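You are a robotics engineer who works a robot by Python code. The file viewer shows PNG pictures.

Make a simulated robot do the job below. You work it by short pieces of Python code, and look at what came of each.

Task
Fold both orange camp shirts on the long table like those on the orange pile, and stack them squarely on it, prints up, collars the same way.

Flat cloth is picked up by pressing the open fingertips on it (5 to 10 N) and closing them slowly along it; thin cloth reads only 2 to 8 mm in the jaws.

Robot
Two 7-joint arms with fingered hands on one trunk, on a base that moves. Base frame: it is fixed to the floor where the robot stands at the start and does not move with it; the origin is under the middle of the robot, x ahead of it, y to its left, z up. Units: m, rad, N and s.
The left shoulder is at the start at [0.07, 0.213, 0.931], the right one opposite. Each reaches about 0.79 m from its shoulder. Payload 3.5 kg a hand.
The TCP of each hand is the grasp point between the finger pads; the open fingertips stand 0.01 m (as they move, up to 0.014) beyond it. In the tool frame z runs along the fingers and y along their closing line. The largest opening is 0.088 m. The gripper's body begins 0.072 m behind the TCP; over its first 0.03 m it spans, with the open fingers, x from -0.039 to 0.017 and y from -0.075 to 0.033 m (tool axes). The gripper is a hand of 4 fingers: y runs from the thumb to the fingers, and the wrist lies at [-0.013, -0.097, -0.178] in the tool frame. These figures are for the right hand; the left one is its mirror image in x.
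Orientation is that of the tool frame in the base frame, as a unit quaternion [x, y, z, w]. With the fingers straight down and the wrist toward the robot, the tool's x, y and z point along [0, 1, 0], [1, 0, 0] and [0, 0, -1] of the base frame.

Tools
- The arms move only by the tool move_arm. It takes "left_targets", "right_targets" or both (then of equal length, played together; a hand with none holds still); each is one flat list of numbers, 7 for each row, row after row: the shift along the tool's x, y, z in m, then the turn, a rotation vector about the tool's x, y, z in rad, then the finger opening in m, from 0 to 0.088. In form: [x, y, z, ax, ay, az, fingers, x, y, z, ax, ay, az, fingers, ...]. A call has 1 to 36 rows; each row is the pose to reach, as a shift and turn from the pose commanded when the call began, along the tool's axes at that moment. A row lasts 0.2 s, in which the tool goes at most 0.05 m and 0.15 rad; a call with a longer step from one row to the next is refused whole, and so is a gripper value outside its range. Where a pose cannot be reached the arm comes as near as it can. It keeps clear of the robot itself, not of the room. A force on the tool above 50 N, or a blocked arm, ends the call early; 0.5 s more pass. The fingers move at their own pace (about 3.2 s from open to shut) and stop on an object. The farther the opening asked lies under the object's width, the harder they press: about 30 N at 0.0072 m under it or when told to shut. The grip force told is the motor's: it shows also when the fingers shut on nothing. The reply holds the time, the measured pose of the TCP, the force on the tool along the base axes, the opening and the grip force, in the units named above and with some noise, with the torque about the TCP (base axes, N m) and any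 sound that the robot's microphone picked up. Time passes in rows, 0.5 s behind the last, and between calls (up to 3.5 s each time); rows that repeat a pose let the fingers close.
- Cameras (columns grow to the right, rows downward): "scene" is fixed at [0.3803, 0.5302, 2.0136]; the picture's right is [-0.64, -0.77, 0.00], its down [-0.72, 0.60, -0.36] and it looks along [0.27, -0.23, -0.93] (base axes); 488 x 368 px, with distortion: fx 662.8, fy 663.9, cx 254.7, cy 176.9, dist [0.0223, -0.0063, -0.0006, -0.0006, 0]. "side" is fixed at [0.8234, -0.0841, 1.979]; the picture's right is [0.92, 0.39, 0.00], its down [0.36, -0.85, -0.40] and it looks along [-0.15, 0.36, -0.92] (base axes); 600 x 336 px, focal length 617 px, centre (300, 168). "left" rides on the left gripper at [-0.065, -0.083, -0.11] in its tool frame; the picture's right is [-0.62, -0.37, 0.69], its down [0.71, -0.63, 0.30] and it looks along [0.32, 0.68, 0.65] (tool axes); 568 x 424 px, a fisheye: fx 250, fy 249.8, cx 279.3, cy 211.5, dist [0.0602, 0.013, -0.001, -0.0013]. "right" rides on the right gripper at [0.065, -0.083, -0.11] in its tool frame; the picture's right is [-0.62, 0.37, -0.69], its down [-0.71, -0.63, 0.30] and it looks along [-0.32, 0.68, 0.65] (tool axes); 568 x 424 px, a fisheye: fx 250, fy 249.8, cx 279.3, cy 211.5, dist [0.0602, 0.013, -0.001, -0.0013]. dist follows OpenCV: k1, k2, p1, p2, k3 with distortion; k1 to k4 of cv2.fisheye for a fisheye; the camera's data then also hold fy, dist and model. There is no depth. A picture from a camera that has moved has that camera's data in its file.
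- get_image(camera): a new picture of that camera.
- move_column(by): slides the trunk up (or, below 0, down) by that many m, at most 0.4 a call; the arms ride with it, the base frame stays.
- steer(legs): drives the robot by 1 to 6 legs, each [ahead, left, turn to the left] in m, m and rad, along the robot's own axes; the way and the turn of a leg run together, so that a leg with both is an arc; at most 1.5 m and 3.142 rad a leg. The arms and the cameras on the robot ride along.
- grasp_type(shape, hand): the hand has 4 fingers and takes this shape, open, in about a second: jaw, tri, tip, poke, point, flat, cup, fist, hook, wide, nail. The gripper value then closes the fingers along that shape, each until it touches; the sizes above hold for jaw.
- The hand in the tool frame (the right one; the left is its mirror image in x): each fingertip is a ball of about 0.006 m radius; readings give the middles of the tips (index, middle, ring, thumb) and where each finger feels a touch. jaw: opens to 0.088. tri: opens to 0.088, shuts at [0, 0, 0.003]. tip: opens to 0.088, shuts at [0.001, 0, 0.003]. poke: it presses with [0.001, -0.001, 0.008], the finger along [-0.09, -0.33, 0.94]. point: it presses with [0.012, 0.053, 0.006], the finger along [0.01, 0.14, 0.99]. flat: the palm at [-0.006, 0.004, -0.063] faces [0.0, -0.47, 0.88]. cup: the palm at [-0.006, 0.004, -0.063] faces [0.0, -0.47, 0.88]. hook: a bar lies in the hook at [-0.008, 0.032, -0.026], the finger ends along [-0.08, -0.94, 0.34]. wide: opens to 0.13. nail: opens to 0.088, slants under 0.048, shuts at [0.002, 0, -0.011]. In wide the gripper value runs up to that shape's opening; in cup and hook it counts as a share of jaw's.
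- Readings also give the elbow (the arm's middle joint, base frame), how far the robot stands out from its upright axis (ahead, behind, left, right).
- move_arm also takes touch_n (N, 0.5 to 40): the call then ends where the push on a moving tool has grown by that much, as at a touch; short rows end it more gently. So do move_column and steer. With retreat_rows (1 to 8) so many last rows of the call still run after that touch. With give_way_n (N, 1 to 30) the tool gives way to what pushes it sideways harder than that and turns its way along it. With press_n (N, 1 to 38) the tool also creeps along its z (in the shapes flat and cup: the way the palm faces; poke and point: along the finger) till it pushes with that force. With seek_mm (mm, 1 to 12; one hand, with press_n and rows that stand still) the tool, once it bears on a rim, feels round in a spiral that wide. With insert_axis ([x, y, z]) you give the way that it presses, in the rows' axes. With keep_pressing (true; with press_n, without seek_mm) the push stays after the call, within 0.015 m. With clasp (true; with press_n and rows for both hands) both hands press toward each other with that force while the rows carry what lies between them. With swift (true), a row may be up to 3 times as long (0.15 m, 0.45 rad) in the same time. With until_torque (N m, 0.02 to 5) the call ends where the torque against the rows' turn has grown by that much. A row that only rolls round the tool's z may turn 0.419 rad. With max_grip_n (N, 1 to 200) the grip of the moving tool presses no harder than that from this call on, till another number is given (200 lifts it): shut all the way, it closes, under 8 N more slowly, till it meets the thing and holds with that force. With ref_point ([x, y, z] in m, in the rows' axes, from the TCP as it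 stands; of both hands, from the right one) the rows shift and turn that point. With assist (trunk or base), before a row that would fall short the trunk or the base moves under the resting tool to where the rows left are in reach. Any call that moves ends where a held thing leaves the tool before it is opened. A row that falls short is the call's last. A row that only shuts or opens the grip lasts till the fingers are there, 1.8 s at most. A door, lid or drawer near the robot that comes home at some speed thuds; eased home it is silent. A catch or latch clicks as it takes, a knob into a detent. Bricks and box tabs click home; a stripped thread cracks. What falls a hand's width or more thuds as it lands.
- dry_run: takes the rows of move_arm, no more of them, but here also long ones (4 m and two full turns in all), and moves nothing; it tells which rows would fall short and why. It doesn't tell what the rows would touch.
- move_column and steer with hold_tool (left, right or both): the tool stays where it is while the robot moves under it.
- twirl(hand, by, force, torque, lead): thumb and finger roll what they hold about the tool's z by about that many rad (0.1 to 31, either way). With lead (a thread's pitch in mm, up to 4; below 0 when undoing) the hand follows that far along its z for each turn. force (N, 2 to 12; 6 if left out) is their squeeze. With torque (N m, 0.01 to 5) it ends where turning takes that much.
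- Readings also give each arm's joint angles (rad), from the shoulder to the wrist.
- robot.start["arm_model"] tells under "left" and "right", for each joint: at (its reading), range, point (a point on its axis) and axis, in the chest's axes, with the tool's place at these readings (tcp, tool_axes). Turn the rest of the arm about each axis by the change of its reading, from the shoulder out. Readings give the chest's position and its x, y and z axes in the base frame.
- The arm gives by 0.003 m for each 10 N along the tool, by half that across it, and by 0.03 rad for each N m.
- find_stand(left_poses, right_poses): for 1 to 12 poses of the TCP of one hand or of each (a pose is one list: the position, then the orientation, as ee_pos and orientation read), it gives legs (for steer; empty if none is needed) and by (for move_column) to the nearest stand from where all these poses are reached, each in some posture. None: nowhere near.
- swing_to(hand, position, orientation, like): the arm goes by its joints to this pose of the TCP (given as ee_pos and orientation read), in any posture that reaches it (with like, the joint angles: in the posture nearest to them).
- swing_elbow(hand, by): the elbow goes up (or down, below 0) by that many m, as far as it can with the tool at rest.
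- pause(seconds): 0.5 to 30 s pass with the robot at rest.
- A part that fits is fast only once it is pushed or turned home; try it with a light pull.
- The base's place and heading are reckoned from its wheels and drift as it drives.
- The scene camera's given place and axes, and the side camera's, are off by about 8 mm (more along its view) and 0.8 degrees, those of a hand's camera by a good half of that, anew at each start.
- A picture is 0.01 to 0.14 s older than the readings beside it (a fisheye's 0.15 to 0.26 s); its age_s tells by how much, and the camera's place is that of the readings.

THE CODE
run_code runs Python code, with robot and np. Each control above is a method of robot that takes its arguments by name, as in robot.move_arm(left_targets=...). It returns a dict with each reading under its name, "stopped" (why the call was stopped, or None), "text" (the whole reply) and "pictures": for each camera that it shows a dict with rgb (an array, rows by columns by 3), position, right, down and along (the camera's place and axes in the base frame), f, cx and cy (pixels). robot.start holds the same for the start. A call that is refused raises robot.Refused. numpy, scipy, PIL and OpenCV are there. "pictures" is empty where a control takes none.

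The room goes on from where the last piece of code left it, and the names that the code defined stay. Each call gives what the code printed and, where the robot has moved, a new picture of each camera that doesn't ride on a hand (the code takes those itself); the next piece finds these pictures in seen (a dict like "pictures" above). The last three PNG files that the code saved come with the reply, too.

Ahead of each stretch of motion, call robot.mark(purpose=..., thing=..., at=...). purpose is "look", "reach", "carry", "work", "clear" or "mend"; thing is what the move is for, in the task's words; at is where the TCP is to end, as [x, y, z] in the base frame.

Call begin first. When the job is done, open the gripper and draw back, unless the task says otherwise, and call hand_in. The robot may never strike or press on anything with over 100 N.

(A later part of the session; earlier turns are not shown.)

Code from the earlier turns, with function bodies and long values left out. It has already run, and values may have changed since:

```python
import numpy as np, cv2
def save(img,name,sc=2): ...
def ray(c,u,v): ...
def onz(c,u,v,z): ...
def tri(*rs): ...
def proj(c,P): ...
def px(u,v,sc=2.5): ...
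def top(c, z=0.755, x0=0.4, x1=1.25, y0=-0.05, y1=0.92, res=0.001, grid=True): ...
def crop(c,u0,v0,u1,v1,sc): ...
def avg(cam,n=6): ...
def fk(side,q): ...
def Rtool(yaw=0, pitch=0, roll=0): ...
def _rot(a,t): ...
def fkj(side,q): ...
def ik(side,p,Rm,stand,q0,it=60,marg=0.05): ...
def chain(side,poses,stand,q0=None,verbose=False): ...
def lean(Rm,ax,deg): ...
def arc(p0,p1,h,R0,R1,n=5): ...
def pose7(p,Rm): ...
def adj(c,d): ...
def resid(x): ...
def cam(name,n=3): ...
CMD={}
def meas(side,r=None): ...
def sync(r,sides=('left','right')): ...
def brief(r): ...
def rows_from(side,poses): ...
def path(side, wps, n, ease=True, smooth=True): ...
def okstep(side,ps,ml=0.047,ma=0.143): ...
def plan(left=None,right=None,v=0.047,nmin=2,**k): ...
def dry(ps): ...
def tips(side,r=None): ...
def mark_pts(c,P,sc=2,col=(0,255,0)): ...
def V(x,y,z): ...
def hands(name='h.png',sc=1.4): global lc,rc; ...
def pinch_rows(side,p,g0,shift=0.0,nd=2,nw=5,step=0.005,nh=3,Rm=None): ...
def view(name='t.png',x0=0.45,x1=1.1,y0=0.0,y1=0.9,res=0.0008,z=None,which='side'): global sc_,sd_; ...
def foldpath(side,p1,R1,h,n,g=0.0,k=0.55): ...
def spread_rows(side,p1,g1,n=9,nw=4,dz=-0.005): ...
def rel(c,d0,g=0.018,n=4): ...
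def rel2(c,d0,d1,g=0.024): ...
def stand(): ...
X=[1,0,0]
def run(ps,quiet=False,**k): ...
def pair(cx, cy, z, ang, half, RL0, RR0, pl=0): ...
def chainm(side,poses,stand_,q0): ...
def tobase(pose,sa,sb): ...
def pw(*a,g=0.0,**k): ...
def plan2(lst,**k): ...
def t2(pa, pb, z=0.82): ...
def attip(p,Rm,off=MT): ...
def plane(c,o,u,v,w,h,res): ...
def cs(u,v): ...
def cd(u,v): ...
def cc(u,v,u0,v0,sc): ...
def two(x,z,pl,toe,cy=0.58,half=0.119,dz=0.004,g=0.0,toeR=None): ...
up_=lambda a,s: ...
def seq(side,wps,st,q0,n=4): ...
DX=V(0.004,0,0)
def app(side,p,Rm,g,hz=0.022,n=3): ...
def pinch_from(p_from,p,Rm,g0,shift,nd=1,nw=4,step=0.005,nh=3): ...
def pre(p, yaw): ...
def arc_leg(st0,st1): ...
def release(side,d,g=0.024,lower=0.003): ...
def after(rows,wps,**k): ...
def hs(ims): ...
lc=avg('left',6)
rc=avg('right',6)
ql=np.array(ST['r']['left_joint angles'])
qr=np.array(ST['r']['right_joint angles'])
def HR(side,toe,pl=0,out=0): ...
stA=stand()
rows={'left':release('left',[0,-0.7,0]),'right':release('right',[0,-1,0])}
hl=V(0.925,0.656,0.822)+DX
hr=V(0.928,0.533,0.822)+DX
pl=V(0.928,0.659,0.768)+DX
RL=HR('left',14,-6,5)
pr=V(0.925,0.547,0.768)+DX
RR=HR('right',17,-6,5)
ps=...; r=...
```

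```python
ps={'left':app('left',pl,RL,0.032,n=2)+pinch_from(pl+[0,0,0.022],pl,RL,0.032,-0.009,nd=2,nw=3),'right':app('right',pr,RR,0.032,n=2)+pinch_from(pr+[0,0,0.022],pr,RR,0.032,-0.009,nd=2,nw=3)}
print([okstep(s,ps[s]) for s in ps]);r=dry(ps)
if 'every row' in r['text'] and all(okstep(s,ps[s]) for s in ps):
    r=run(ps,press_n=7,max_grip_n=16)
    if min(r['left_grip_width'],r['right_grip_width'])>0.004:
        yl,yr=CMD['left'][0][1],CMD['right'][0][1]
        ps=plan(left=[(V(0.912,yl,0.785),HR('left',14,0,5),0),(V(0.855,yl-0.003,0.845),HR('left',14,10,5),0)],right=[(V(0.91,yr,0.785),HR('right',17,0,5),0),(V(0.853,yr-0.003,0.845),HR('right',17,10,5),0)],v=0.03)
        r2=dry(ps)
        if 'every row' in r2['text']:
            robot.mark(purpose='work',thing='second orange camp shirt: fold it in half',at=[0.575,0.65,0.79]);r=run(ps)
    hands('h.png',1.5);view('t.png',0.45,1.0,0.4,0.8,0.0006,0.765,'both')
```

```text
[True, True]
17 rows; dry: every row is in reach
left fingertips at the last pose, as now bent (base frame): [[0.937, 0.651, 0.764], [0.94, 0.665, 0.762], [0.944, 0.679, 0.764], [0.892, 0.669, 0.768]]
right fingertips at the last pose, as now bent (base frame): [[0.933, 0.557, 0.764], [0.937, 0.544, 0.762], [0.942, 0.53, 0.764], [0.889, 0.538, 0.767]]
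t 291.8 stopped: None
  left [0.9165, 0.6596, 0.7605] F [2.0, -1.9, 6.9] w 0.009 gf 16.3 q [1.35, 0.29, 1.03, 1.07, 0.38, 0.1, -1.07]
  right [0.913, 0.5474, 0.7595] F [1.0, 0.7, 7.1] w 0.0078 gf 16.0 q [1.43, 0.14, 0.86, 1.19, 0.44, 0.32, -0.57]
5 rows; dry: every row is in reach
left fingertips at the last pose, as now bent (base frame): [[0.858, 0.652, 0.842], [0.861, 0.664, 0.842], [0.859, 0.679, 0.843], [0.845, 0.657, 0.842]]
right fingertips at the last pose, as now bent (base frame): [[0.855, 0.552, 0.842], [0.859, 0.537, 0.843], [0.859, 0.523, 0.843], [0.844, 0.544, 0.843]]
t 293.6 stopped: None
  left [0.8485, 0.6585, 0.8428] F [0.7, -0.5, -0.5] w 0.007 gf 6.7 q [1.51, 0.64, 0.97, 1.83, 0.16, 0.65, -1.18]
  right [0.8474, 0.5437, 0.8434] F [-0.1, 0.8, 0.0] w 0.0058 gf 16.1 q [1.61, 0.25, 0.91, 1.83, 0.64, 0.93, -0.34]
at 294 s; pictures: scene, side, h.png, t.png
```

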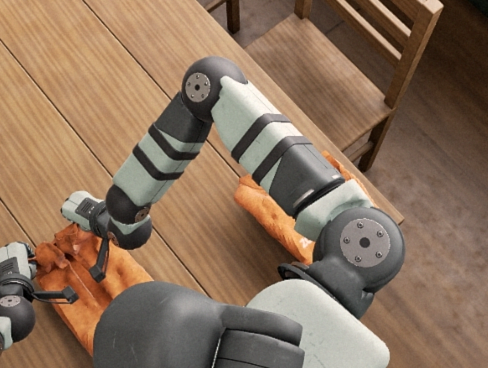

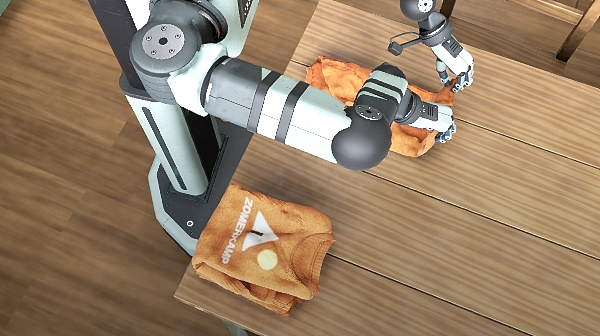

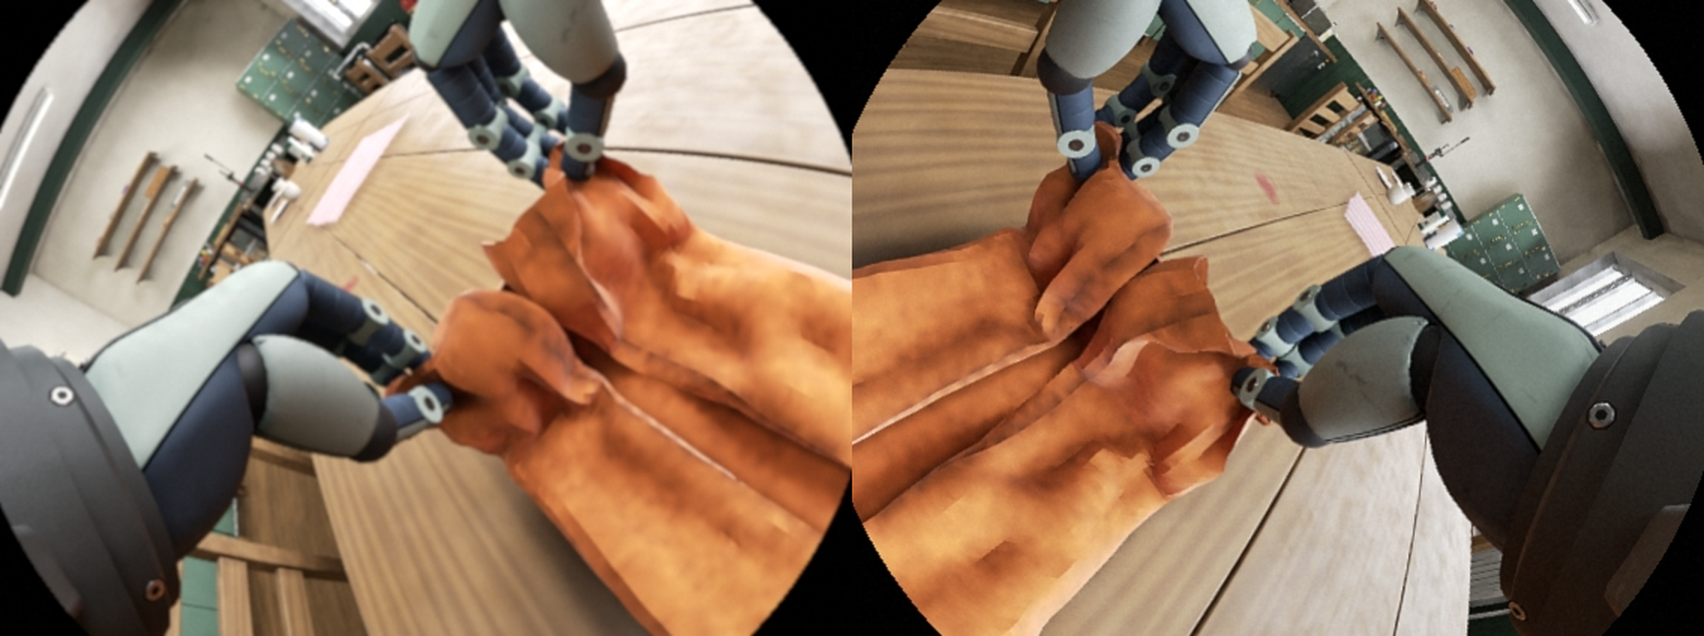

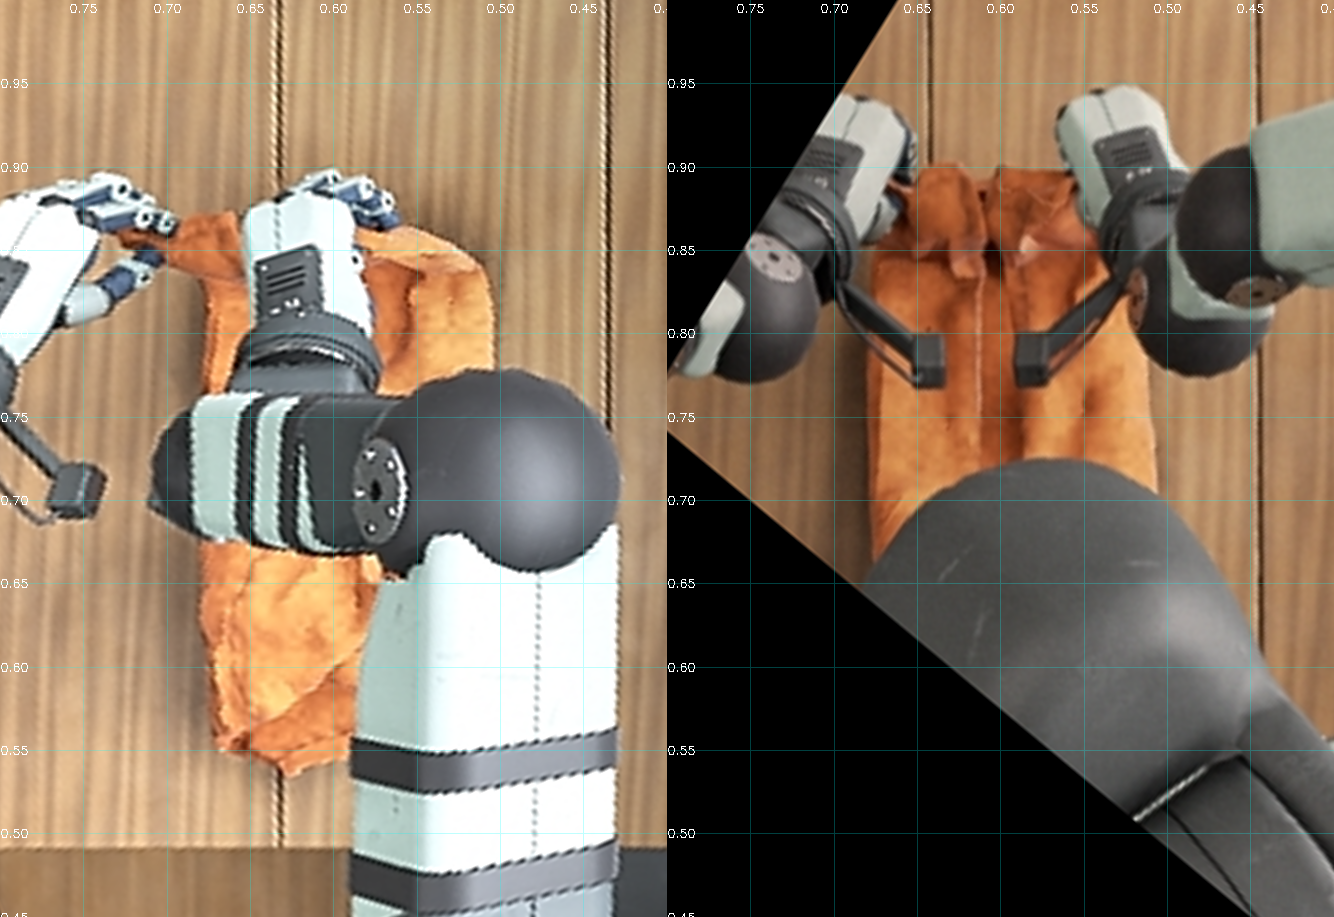

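```python
h=np.radians(stand()[2]);d=np.array([-0.16,-0.006])
r=robot.steer(legs=[[float(d[0]*np.cos(h)+d[1]*np.sin(h)),float(-d[0]*np.sin(h)+d[1]*np.cos(h)),0]]);sync(r);brief(r);print(stand())
yl,yr=0.591+0.059,0.591-0.059
ps=plan(left=[(V(0.63,yl,0.825),HR('left',16,18,5),0),(V(0.586,yl,0.792)+DX,HR('left',16,24,5),0)],right=[(V(0.63,yr,0.825),HR('right',18,18,5),0),(V(0.582,yr,0.792)+DX,HR('right',18,24,5),0)],v=0.028)
r2=dry(ps)
if 'every row' in r2['text'] and not r['stopped']:
    r=run(ps)
hands('h.png',1.5);view('t.png',0.45,0.85,0.45,0.75,0.0005,0.772,'both')
```

```text
t 295.6 stopped: None
  left [0.6904, 0.653, 0.8431] F [0.6, -1.0, -0.2] w 0.007 gf 7.5 q [1.51, 0.63, 0.97, 1.83, 0.17, 0.65, -1.17]
  right [0.6895, 0.5375, 0.843] F [-0.1, 0.7, -0.1] w 0.0058 gf 15.7 q [1.61, 0.25, 0.91, 1.83, 0.65, 0.93, -0.34]
(0.1902, 0.4895, np.float64(9.04411226652852), 1.2114)
6 rows; dry: every row is in reach
left fingertips at the last pose, as now bent (base frame): [[0.59, 0.642, 0.792], [0.593, 0.657, 0.793], [0.592, 0.671, 0.794], [0.577, 0.649, 0.789]]
right fingertips at the last pose, as now bent (base frame): [[0.586, 0.54, 0.792], [0.589, 0.526, 0.793], [0.588, 0.511, 0.795], [0.575, 0.533, 0.791]]
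t 297.4 stopped: None
  left [0.5814, 0.6506, 0.7924] F [0.5, -0.3, -0.5] w 0.0066 gf 7.1 q [1.13, 0.65, 0.65, 1.97, -1.07, 0.78, -2.14]
  right [0.5775, 0.5316, 0.7919] F [0.3, 0.8, 0.0] w 0.0054 gf 15.9 q [1.21, 0.16, 0.92, 1.93, 0.83, 1.64, -0.22]
at 298 s; pictures: scene, side, h.png, t.png
```

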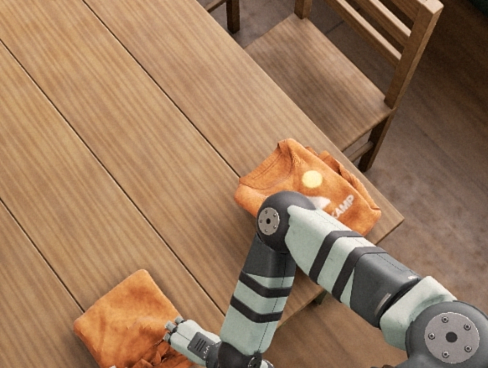

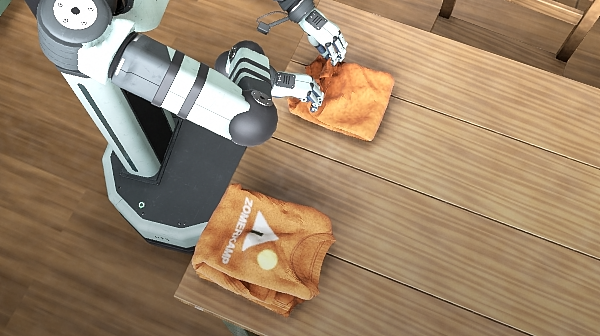

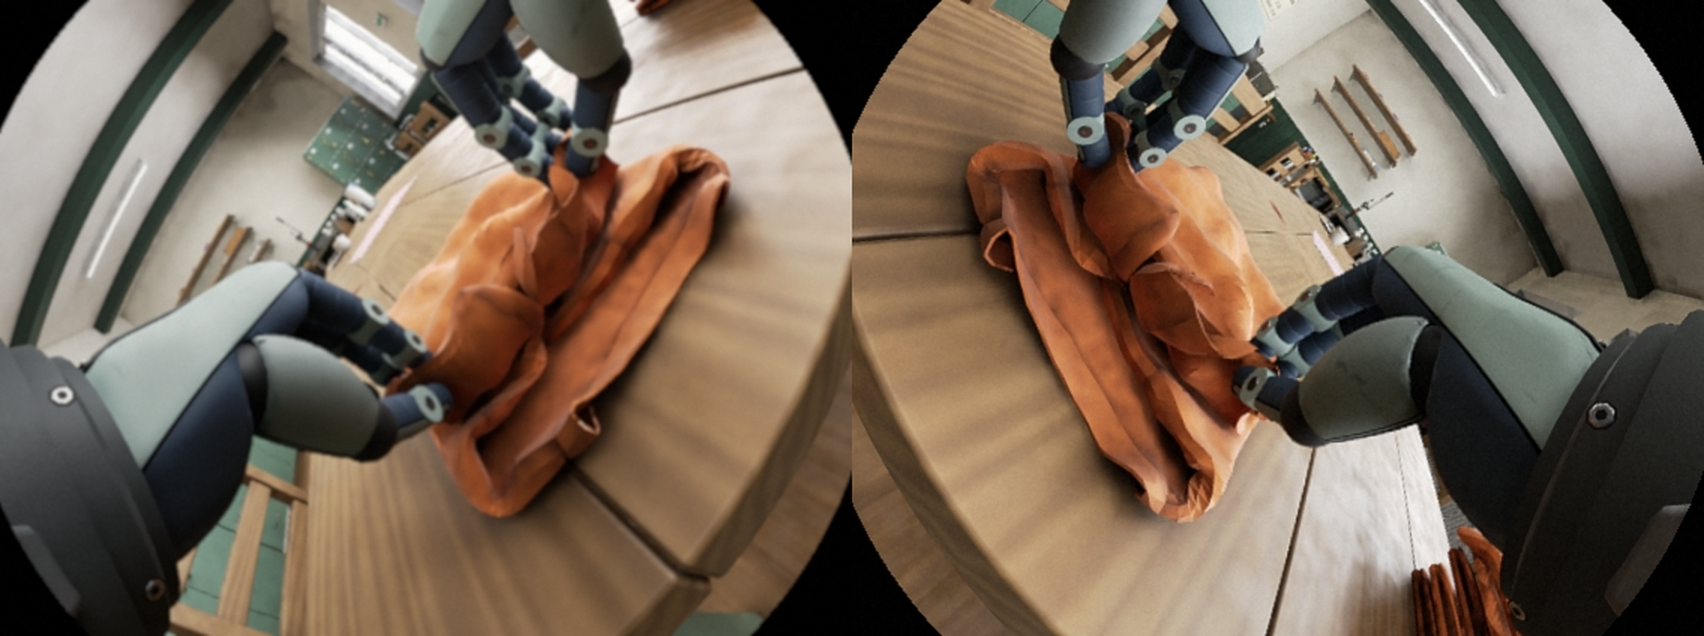

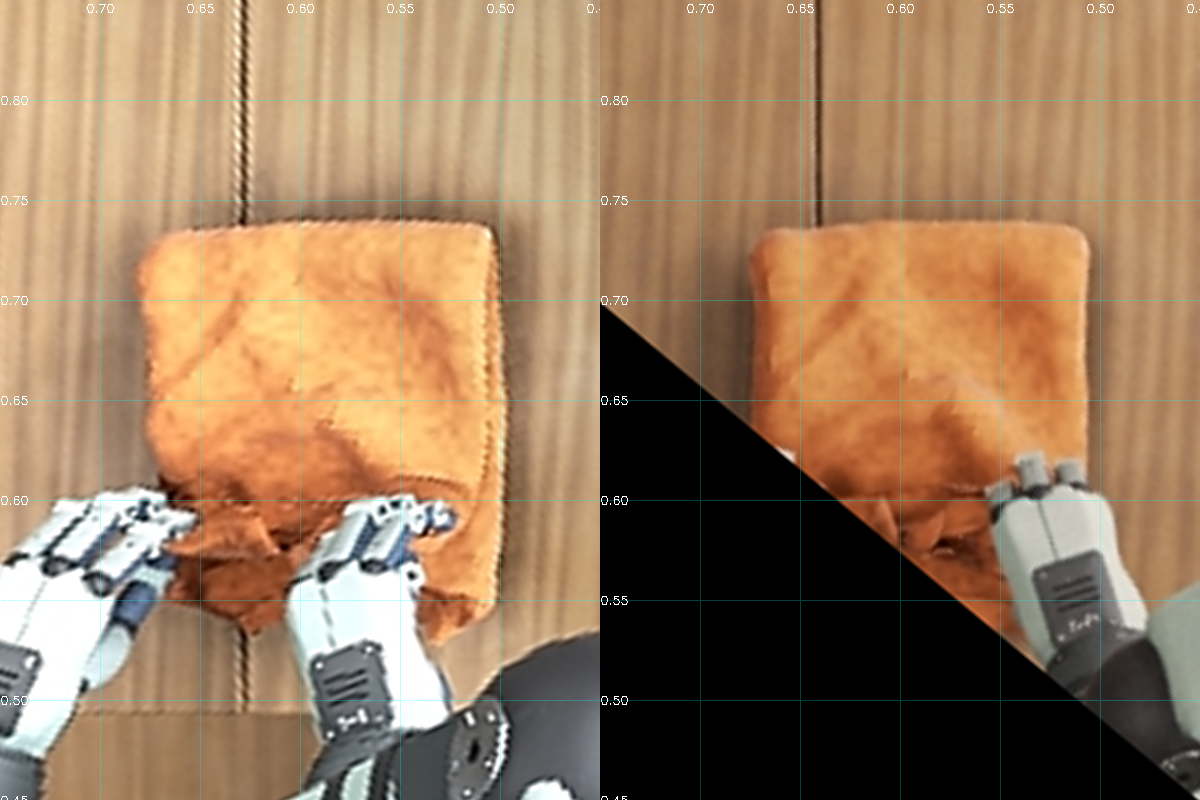

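```python
lc=avg('left',6);rc=avg('right',6)
A=dict(x0=0.49,x1=0.64,y0=0.48,y1=0.70,res=0.0003)
save(hs([top(lc,0.756,**A),top(rc,0.756,**A)]),'m.png',1.2);print(lc['position'],rc['position']);print(tips('left'),tips('right'))
save(hs([up_(lc['rgb'][60:370,230:520],3),up_(rc['rgb'][60:370,50:340],3)]),'h.png',1)
```

```text
[0.4467 0.6198 0.8566] [0.4427 0.5585 0.8554]
[[0.58869759 0.64246655 0.79244625]
 [0.59364584 0.65755362 0.79352099]
 [0.59069325 0.67174296 0.79514424]
 [0.57685937 0.6494665  0.78907767]] [[0.58599598 0.53903859 0.79197503]
 [0.58645894 0.52547336 0.79374706]
 [0.58825772 0.51146564 0.79475111]
 [0.57387243 0.53211844 0.79034373]]
at 302 s; pictures: m.png, h.png
```

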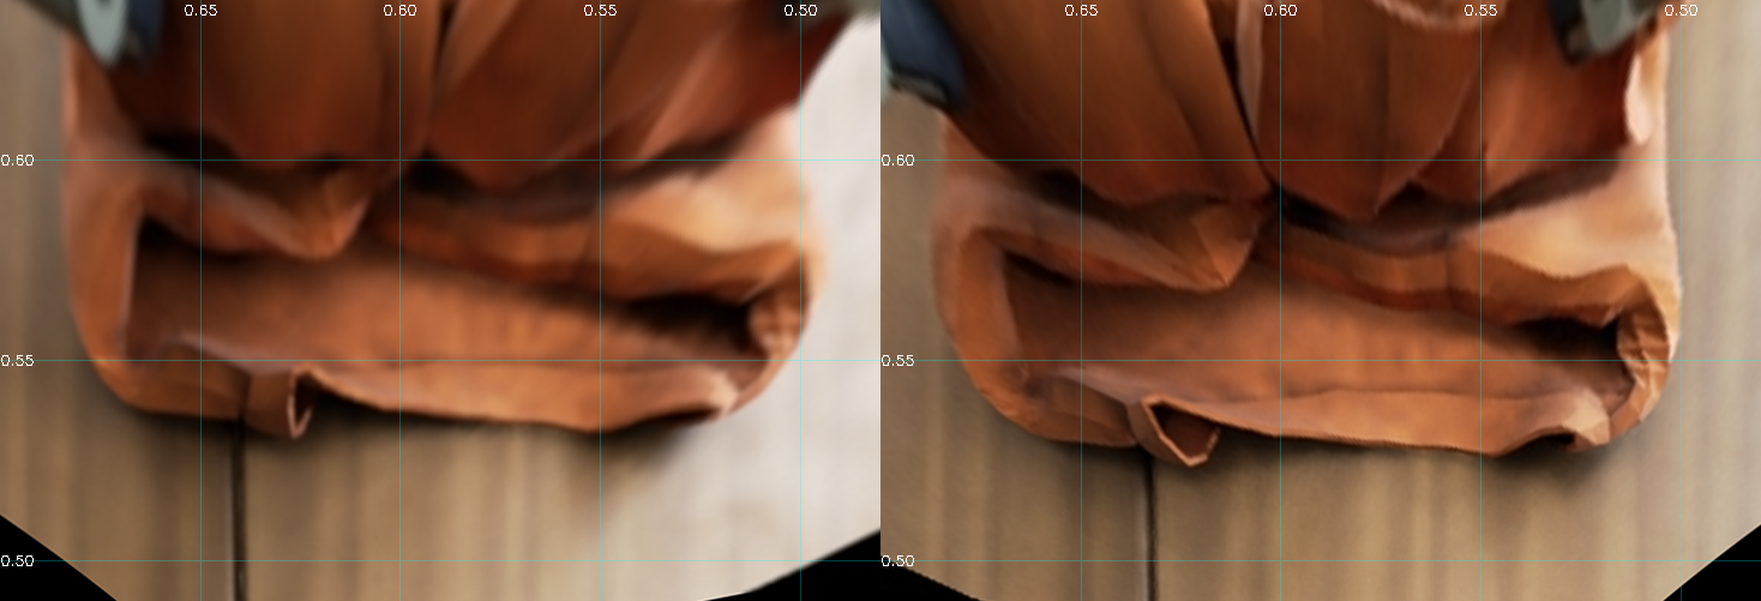

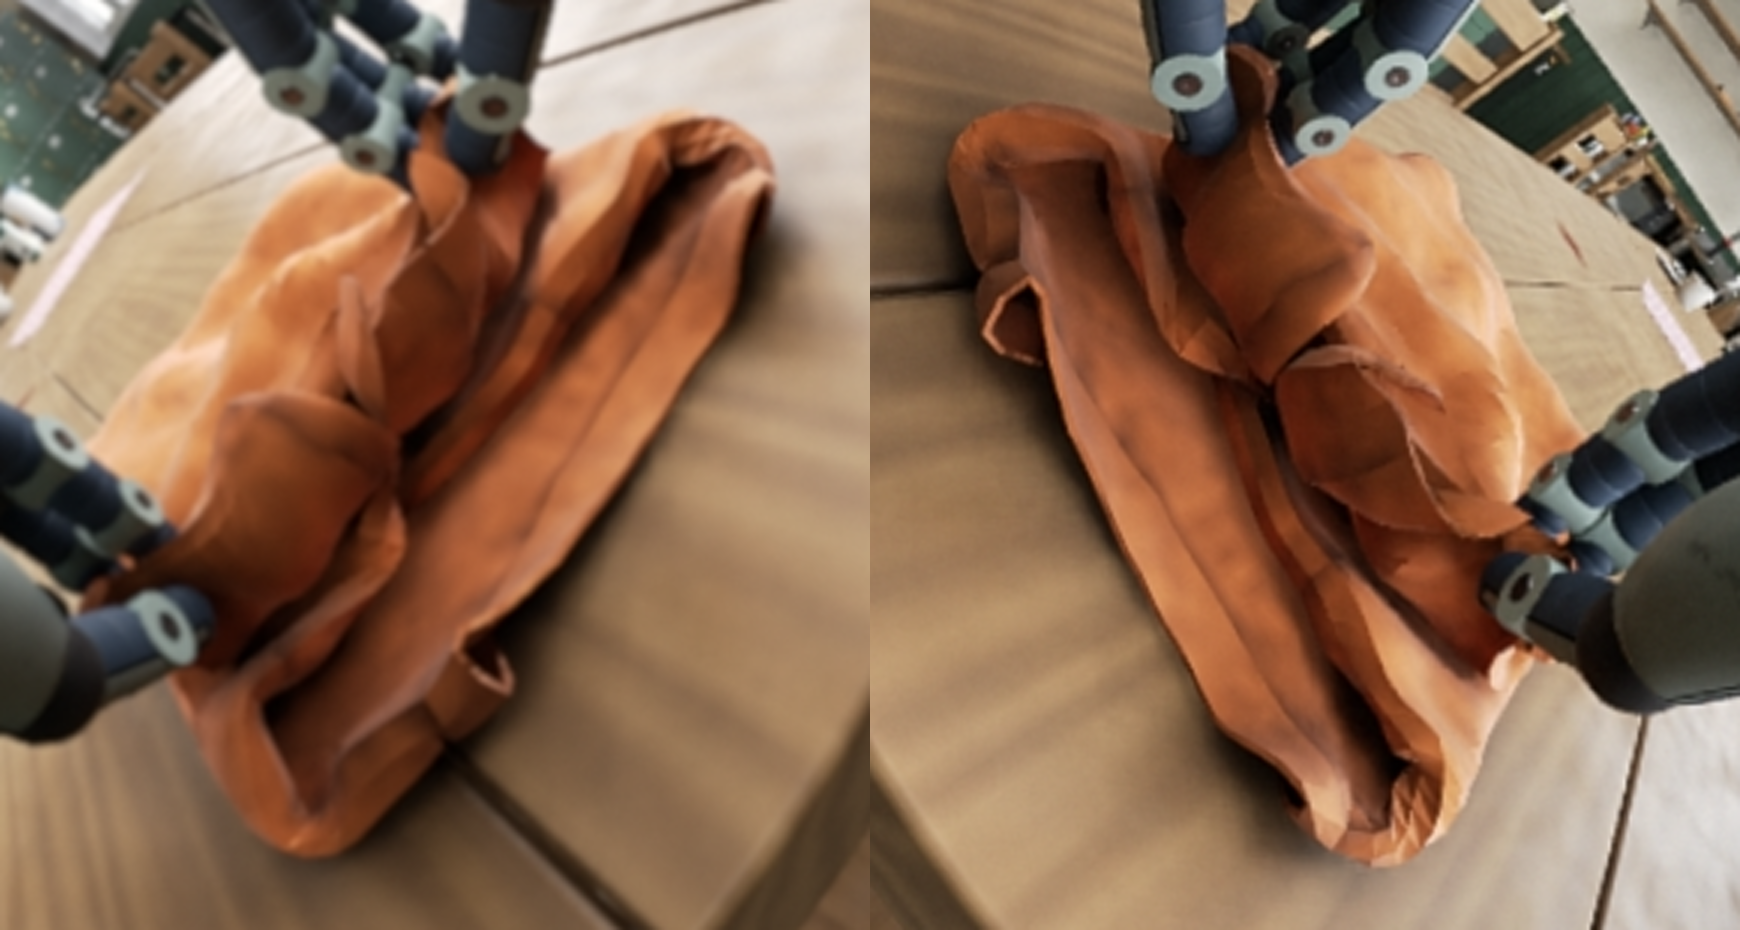

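```python
rows={}
for sd,x1,x2,y,toe in(('left',0.569,0.554,0.653,18),('right',0.563,0.546,0.527,20)):
    p0=CMD[sd][0];a=V(x1,y,0.789)+DX;b=V(x2,y,0.792)+DX
    rows[sd]=[((p0+a)/2,HR(sd,toe-1,24,5),0),(a,HR(sd,toe,24,5),0)]
    for i,g in enumerate((0.012,0.018,0.024,0.03,0.036,0.04)):
        t=(i+1)/6;rows[sd].append((a*(1-t)+b*t,HR(sd,toe,24-12*t,5-2*t),g))
r=dry(rows)
if 'every row' in r['text']:
    robot.mark(purpose='reach',thing='collar end of the folded second orange camp shirt',at=[0.554,0.653,0.765])
    r=run(rows);hands('h.png',1.5);print(tips('left'),tips('right'))
    A=dict(x0=0.49,x1=0.64,y0=0.48,y1=0.70,res=0.0003)
    save(hs([top(lc,0.756,**A),top(rc,0.756,**A)]),'m.png',1.2);view('t.png',0.45,0.85,0.45,0.75,0.0005,0.772,'both')
```

```text
8 rows; dry: every row is in reach
left fingertips at the last pose, as now bent (base frame): [[0.557, 0.645, 0.79], [0.562, 0.659, 0.791], [0.56, 0.673, 0.793], [0.545, 0.652, 0.79]]
right fingertips at the last pose, as now bent (base frame): [[0.55, 0.535, 0.79], [0.552, 0.521, 0.792], [0.553, 0.507, 0.793], [0.538, 0.528, 0.791]]
t 307.5 stopped: None
  left [0.5492, 0.6534, 0.7921] F [0.5, 0.0, -0.3] w 0.0381 gf 0.1 q [1.3, 0.71, 0.62, 2.12, -0.68, 0.9, -1.87]
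  right [0.5418, 0.5267, 0.792] F [0.0, 0.2, 0.0] w 0.0359 gf 0.0 q [1.1, 0.32, 1.15, 2.05, 0.86, 1.52, -0.46]
[[0.5722394  0.64083642 0.79436103]
 [0.57583969 0.65459502 0.79460379]
 [0.58059431 0.66739729 0.79831395]
 [0.52532094 0.66107786 0.78367498]] [[0.56350373 0.54070282 0.79400477]
 [0.5687753  0.5263531  0.79469501]
 [0.57375844 0.51345034 0.79754931]
 [0.51812412 0.51863227 0.7841467 ]]
at 309 s; pictures: scene, side, h.png, m.png, t.png
```

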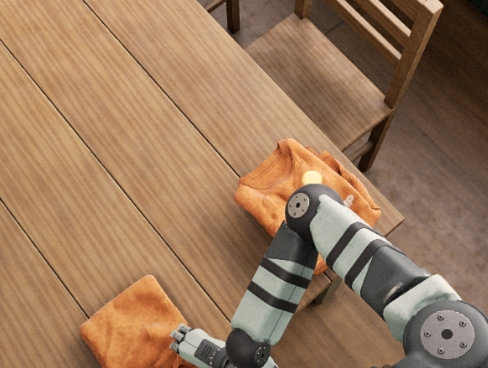

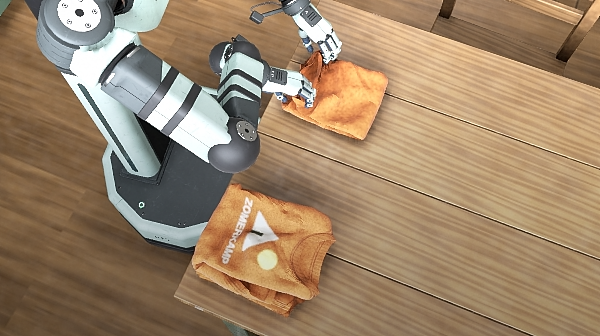

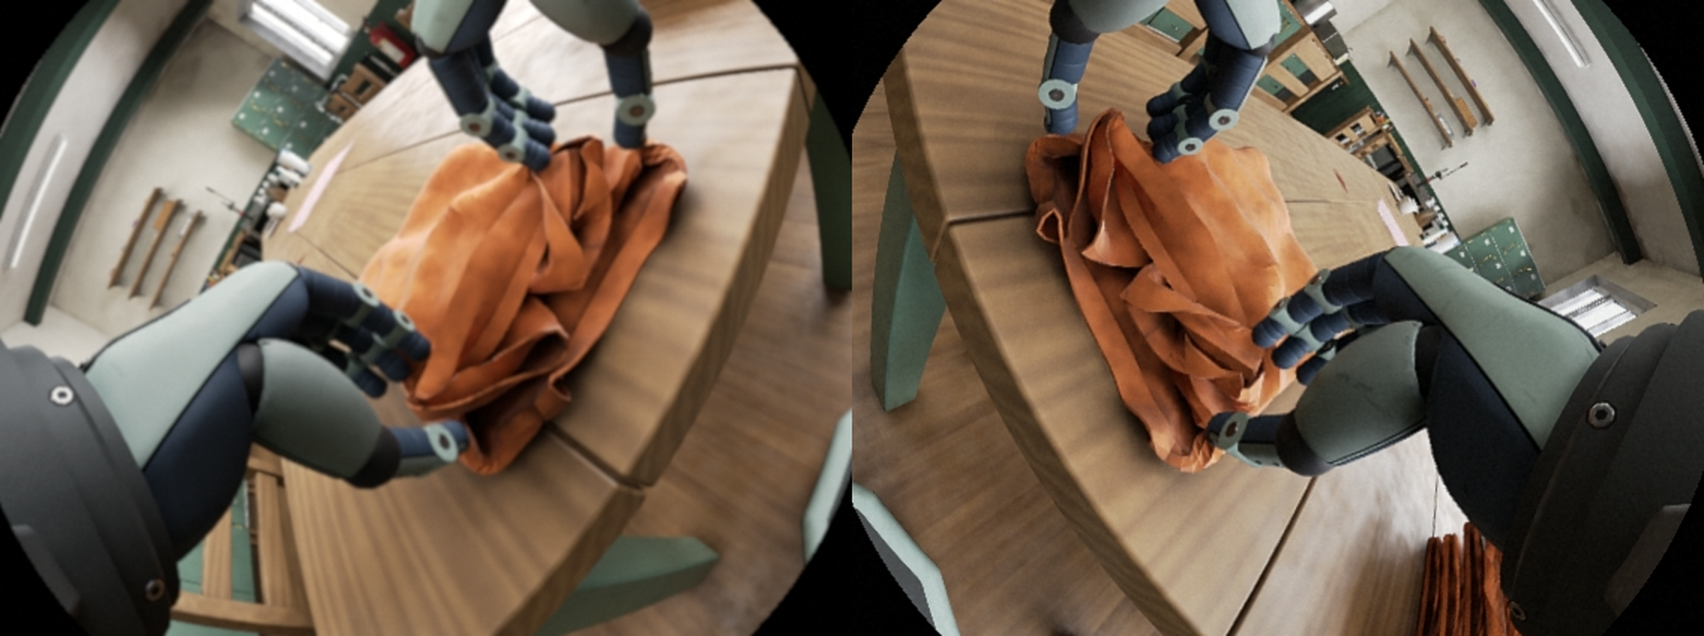

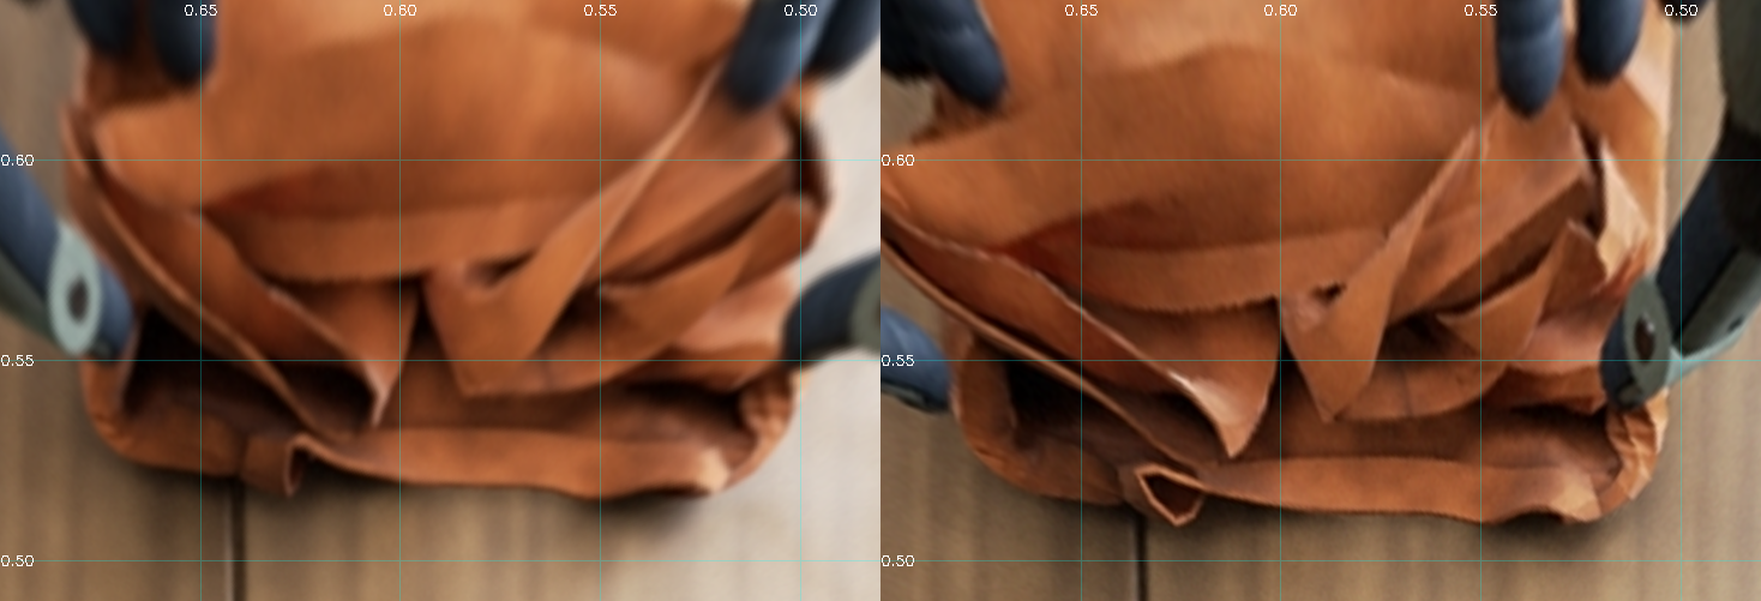

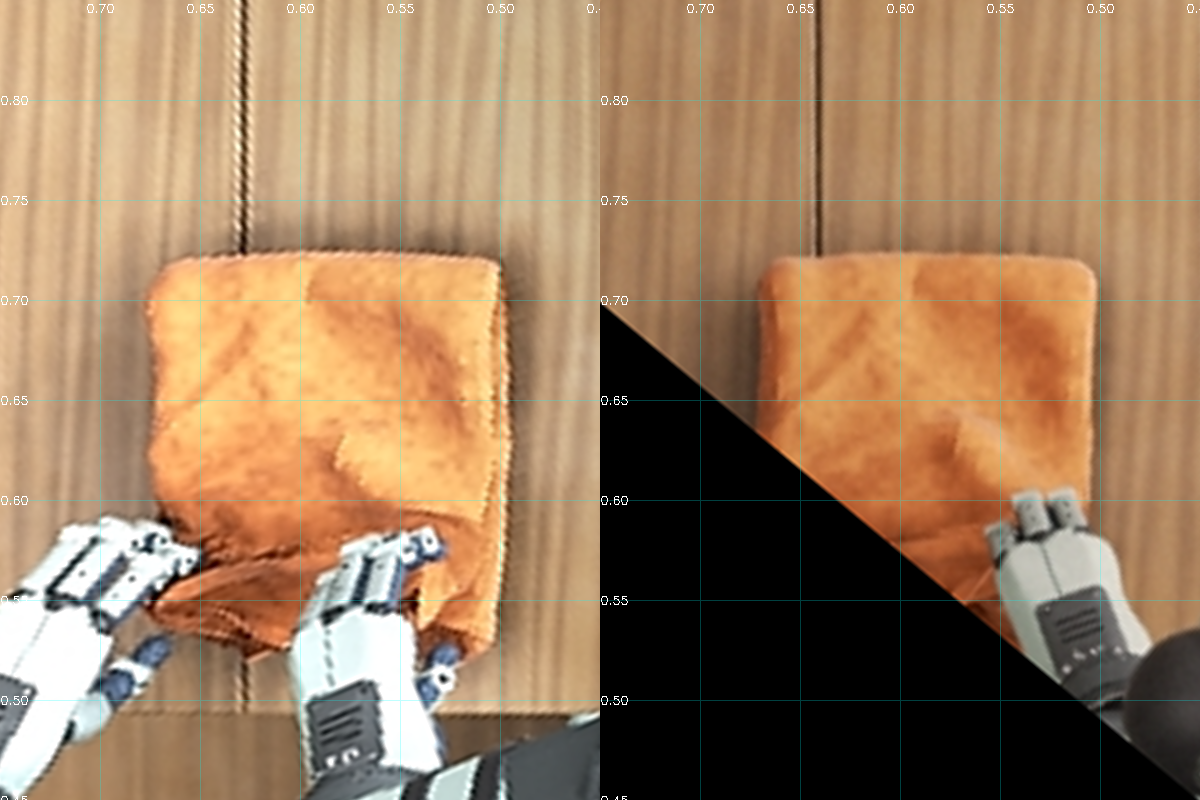

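```python
pl=V(0.542,0.653,0.768)+DX;RL=HR('left',18,12,3);pr=V(0.531,0.529,0.768)+DX;RR=HR('right',20,12,3)
ps={'left':[(pl+[0,0,0.021],RL,0.042)]+pinch_from(pl+[0,0,0.021],pl,RL,0.044,0.006,nd=2,nw=4,step=0.0055),'right':[(pr+[0,0,0.021],RR,0.042)]+pinch_from(pr+[0,0,0.021],pr,RR,0.044,0.008,nd=2,nw=4,step=0.0055)}
ps['left']=[(a,b,min(g,0.041)) for a,b,g in ps['left']]
print([okstep(s,ps[s]) for s in ps]);r=dry(ps)
if 'every row' in r['text'] and all(okstep(s,ps[s]) for s in ps):
    r=run(ps,press_n=8,max_grip_n=18);print(tips('left'),tips('right'));hands('h.png',1.5);view('t.png',0.45,0.85,0.45,0.75,0.0005,0.772,'both')
```

```text
[True, True]
18 rows; dry: every row is in reach
left fingertips at the last pose, as now bent (base frame): [[0.566, 0.638, 0.77], [0.571, 0.652, 0.771], [0.575, 0.665, 0.774], [0.519, 0.659, 0.76]]
right fingertips at the last pose, as now bent (base frame): [[0.557, 0.546, 0.771], [0.562, 0.531, 0.771], [0.566, 0.519, 0.774], [0.51, 0.523, 0.759]]
t 316.3 stopped: None
  left [0.5457, 0.65, 0.763] F [-0.2, 0.8, 9.5] w 0.0116 gf 17.8 q [1.22, 0.65, 0.6, 2.01, -0.76, 0.87, -1.88]
  right [0.5355, 0.5328, 0.7624] F [-1.1, -1.1, 8.3] w 0.0097 gf 17.5 q [1.15, 0.18, 0.96, 1.94, 0.8, 1.49, -0.31]
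[[0.55466022 0.64090407 0.76271981]
 [0.55948265 0.65477384 0.7642244 ]
 [0.56046526 0.6690588  0.76475768]
 [0.53969608 0.64996106 0.76188578]] [[0.54439961 0.54258208 0.76205692]
 [0.54731223 0.52714441 0.76263562]
 [0.54856932 0.51304254 0.764361  ]
 [0.53193003 0.53329341 0.76235702]]
at 316 s; pictures: scene, side, h.png, t.png
```

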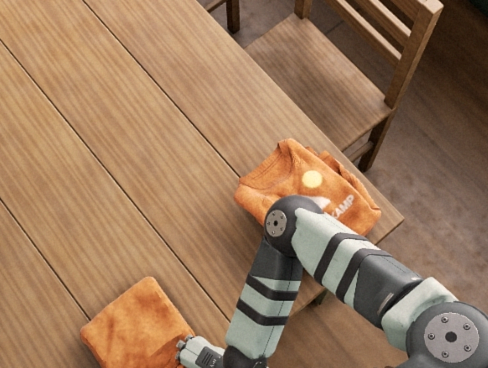

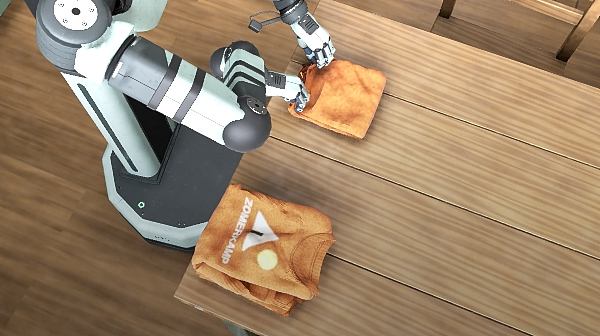

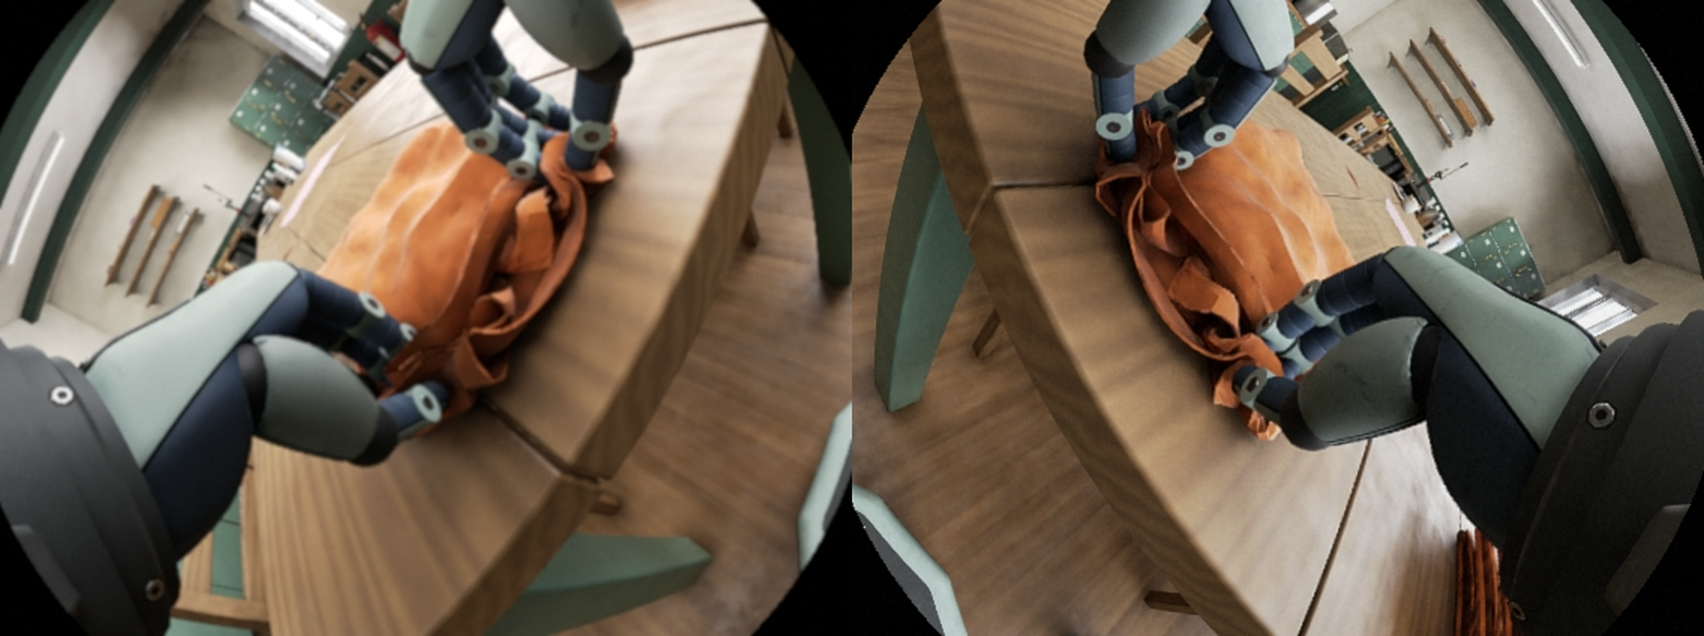

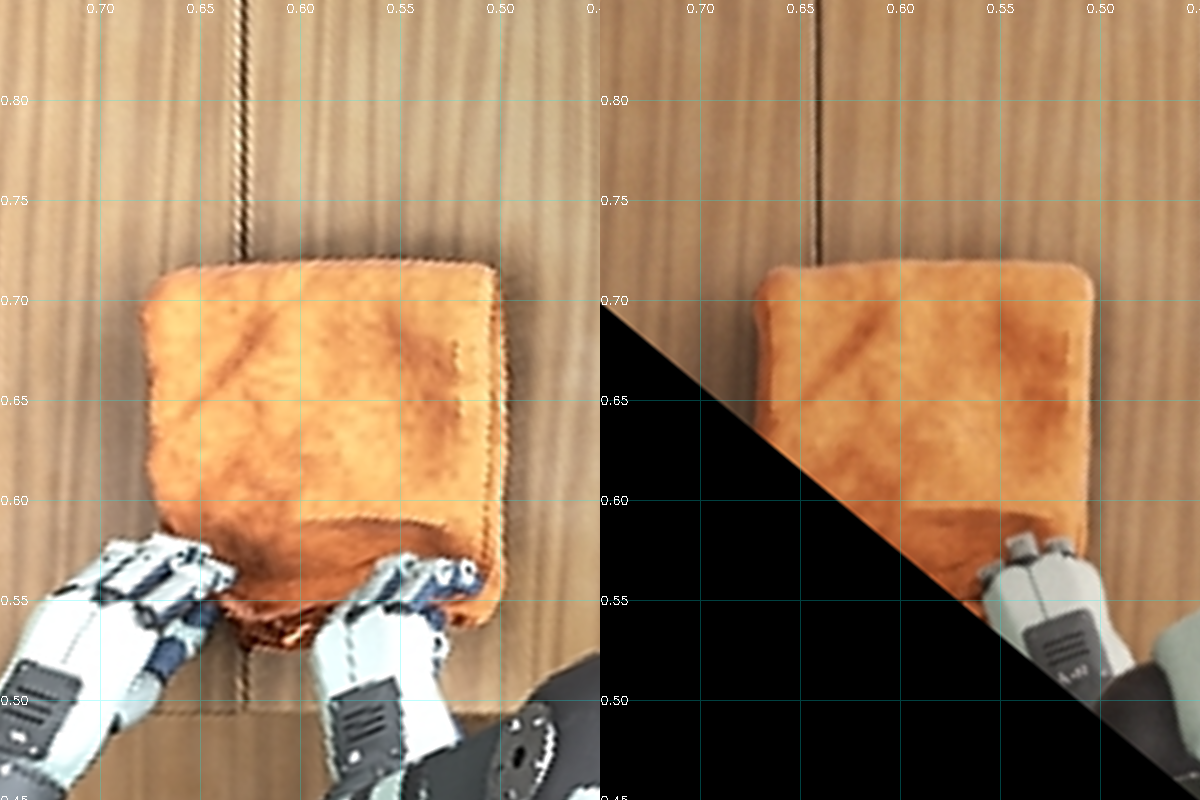

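```python
robot.mark(purpose='carry',thing='folded second orange camp shirt',at=[0.71,0.255,0.875])
yl,yr=0.651,0.531
ps=plan(left=[(V(0.55,yl,0.795),HR('left',18,12,3),0),(V(0.59,yl,0.875),HR('left',16,10,4),0)],right=[(V(0.541,yr,0.795),HR('right',20,12,3),0),(V(0.583,yr,0.875),HR('right',17,10,4),0)],v=0.028)
r=dry(ps)
if 'every row' in r['text']:
    r=run(ps);hands('h.png',1.5);sd_=cam('side',4);save(up_(sd_['rgb'][0:190,230:430],5),'m.png',1)
```

```text
6 rows; dry: every row is in reach
left fingertips at the last pose, as now bent (base frame): [[0.595, 0.643, 0.873], [0.599, 0.657, 0.873], [0.599, 0.671, 0.875], [0.581, 0.65, 0.873]]
right fingertips at the last pose, as now bent (base frame): [[0.589, 0.54, 0.873], [0.591, 0.525, 0.874], [0.592, 0.51, 0.874], [0.576, 0.531, 0.875]]
t 318.3 stopped: None
  left [0.5857, 0.6518, 0.8745] F [0.6, -0.4, -0.4] w 0.0088 gf 18.1 q [1.67, 0.76, 0.76, 2.27, 0.06, 0.9, -1.22]
  right [0.58, 0.5307, 0.8747] F [0.1, 0.5, -0.1] w 0.006 gf 17.9 q [0.56, 0.48, 2.04, 2.22, 0.76, 1.55, -1.31]
at 318 s; pictures: scene, side, h.png, m.png
```

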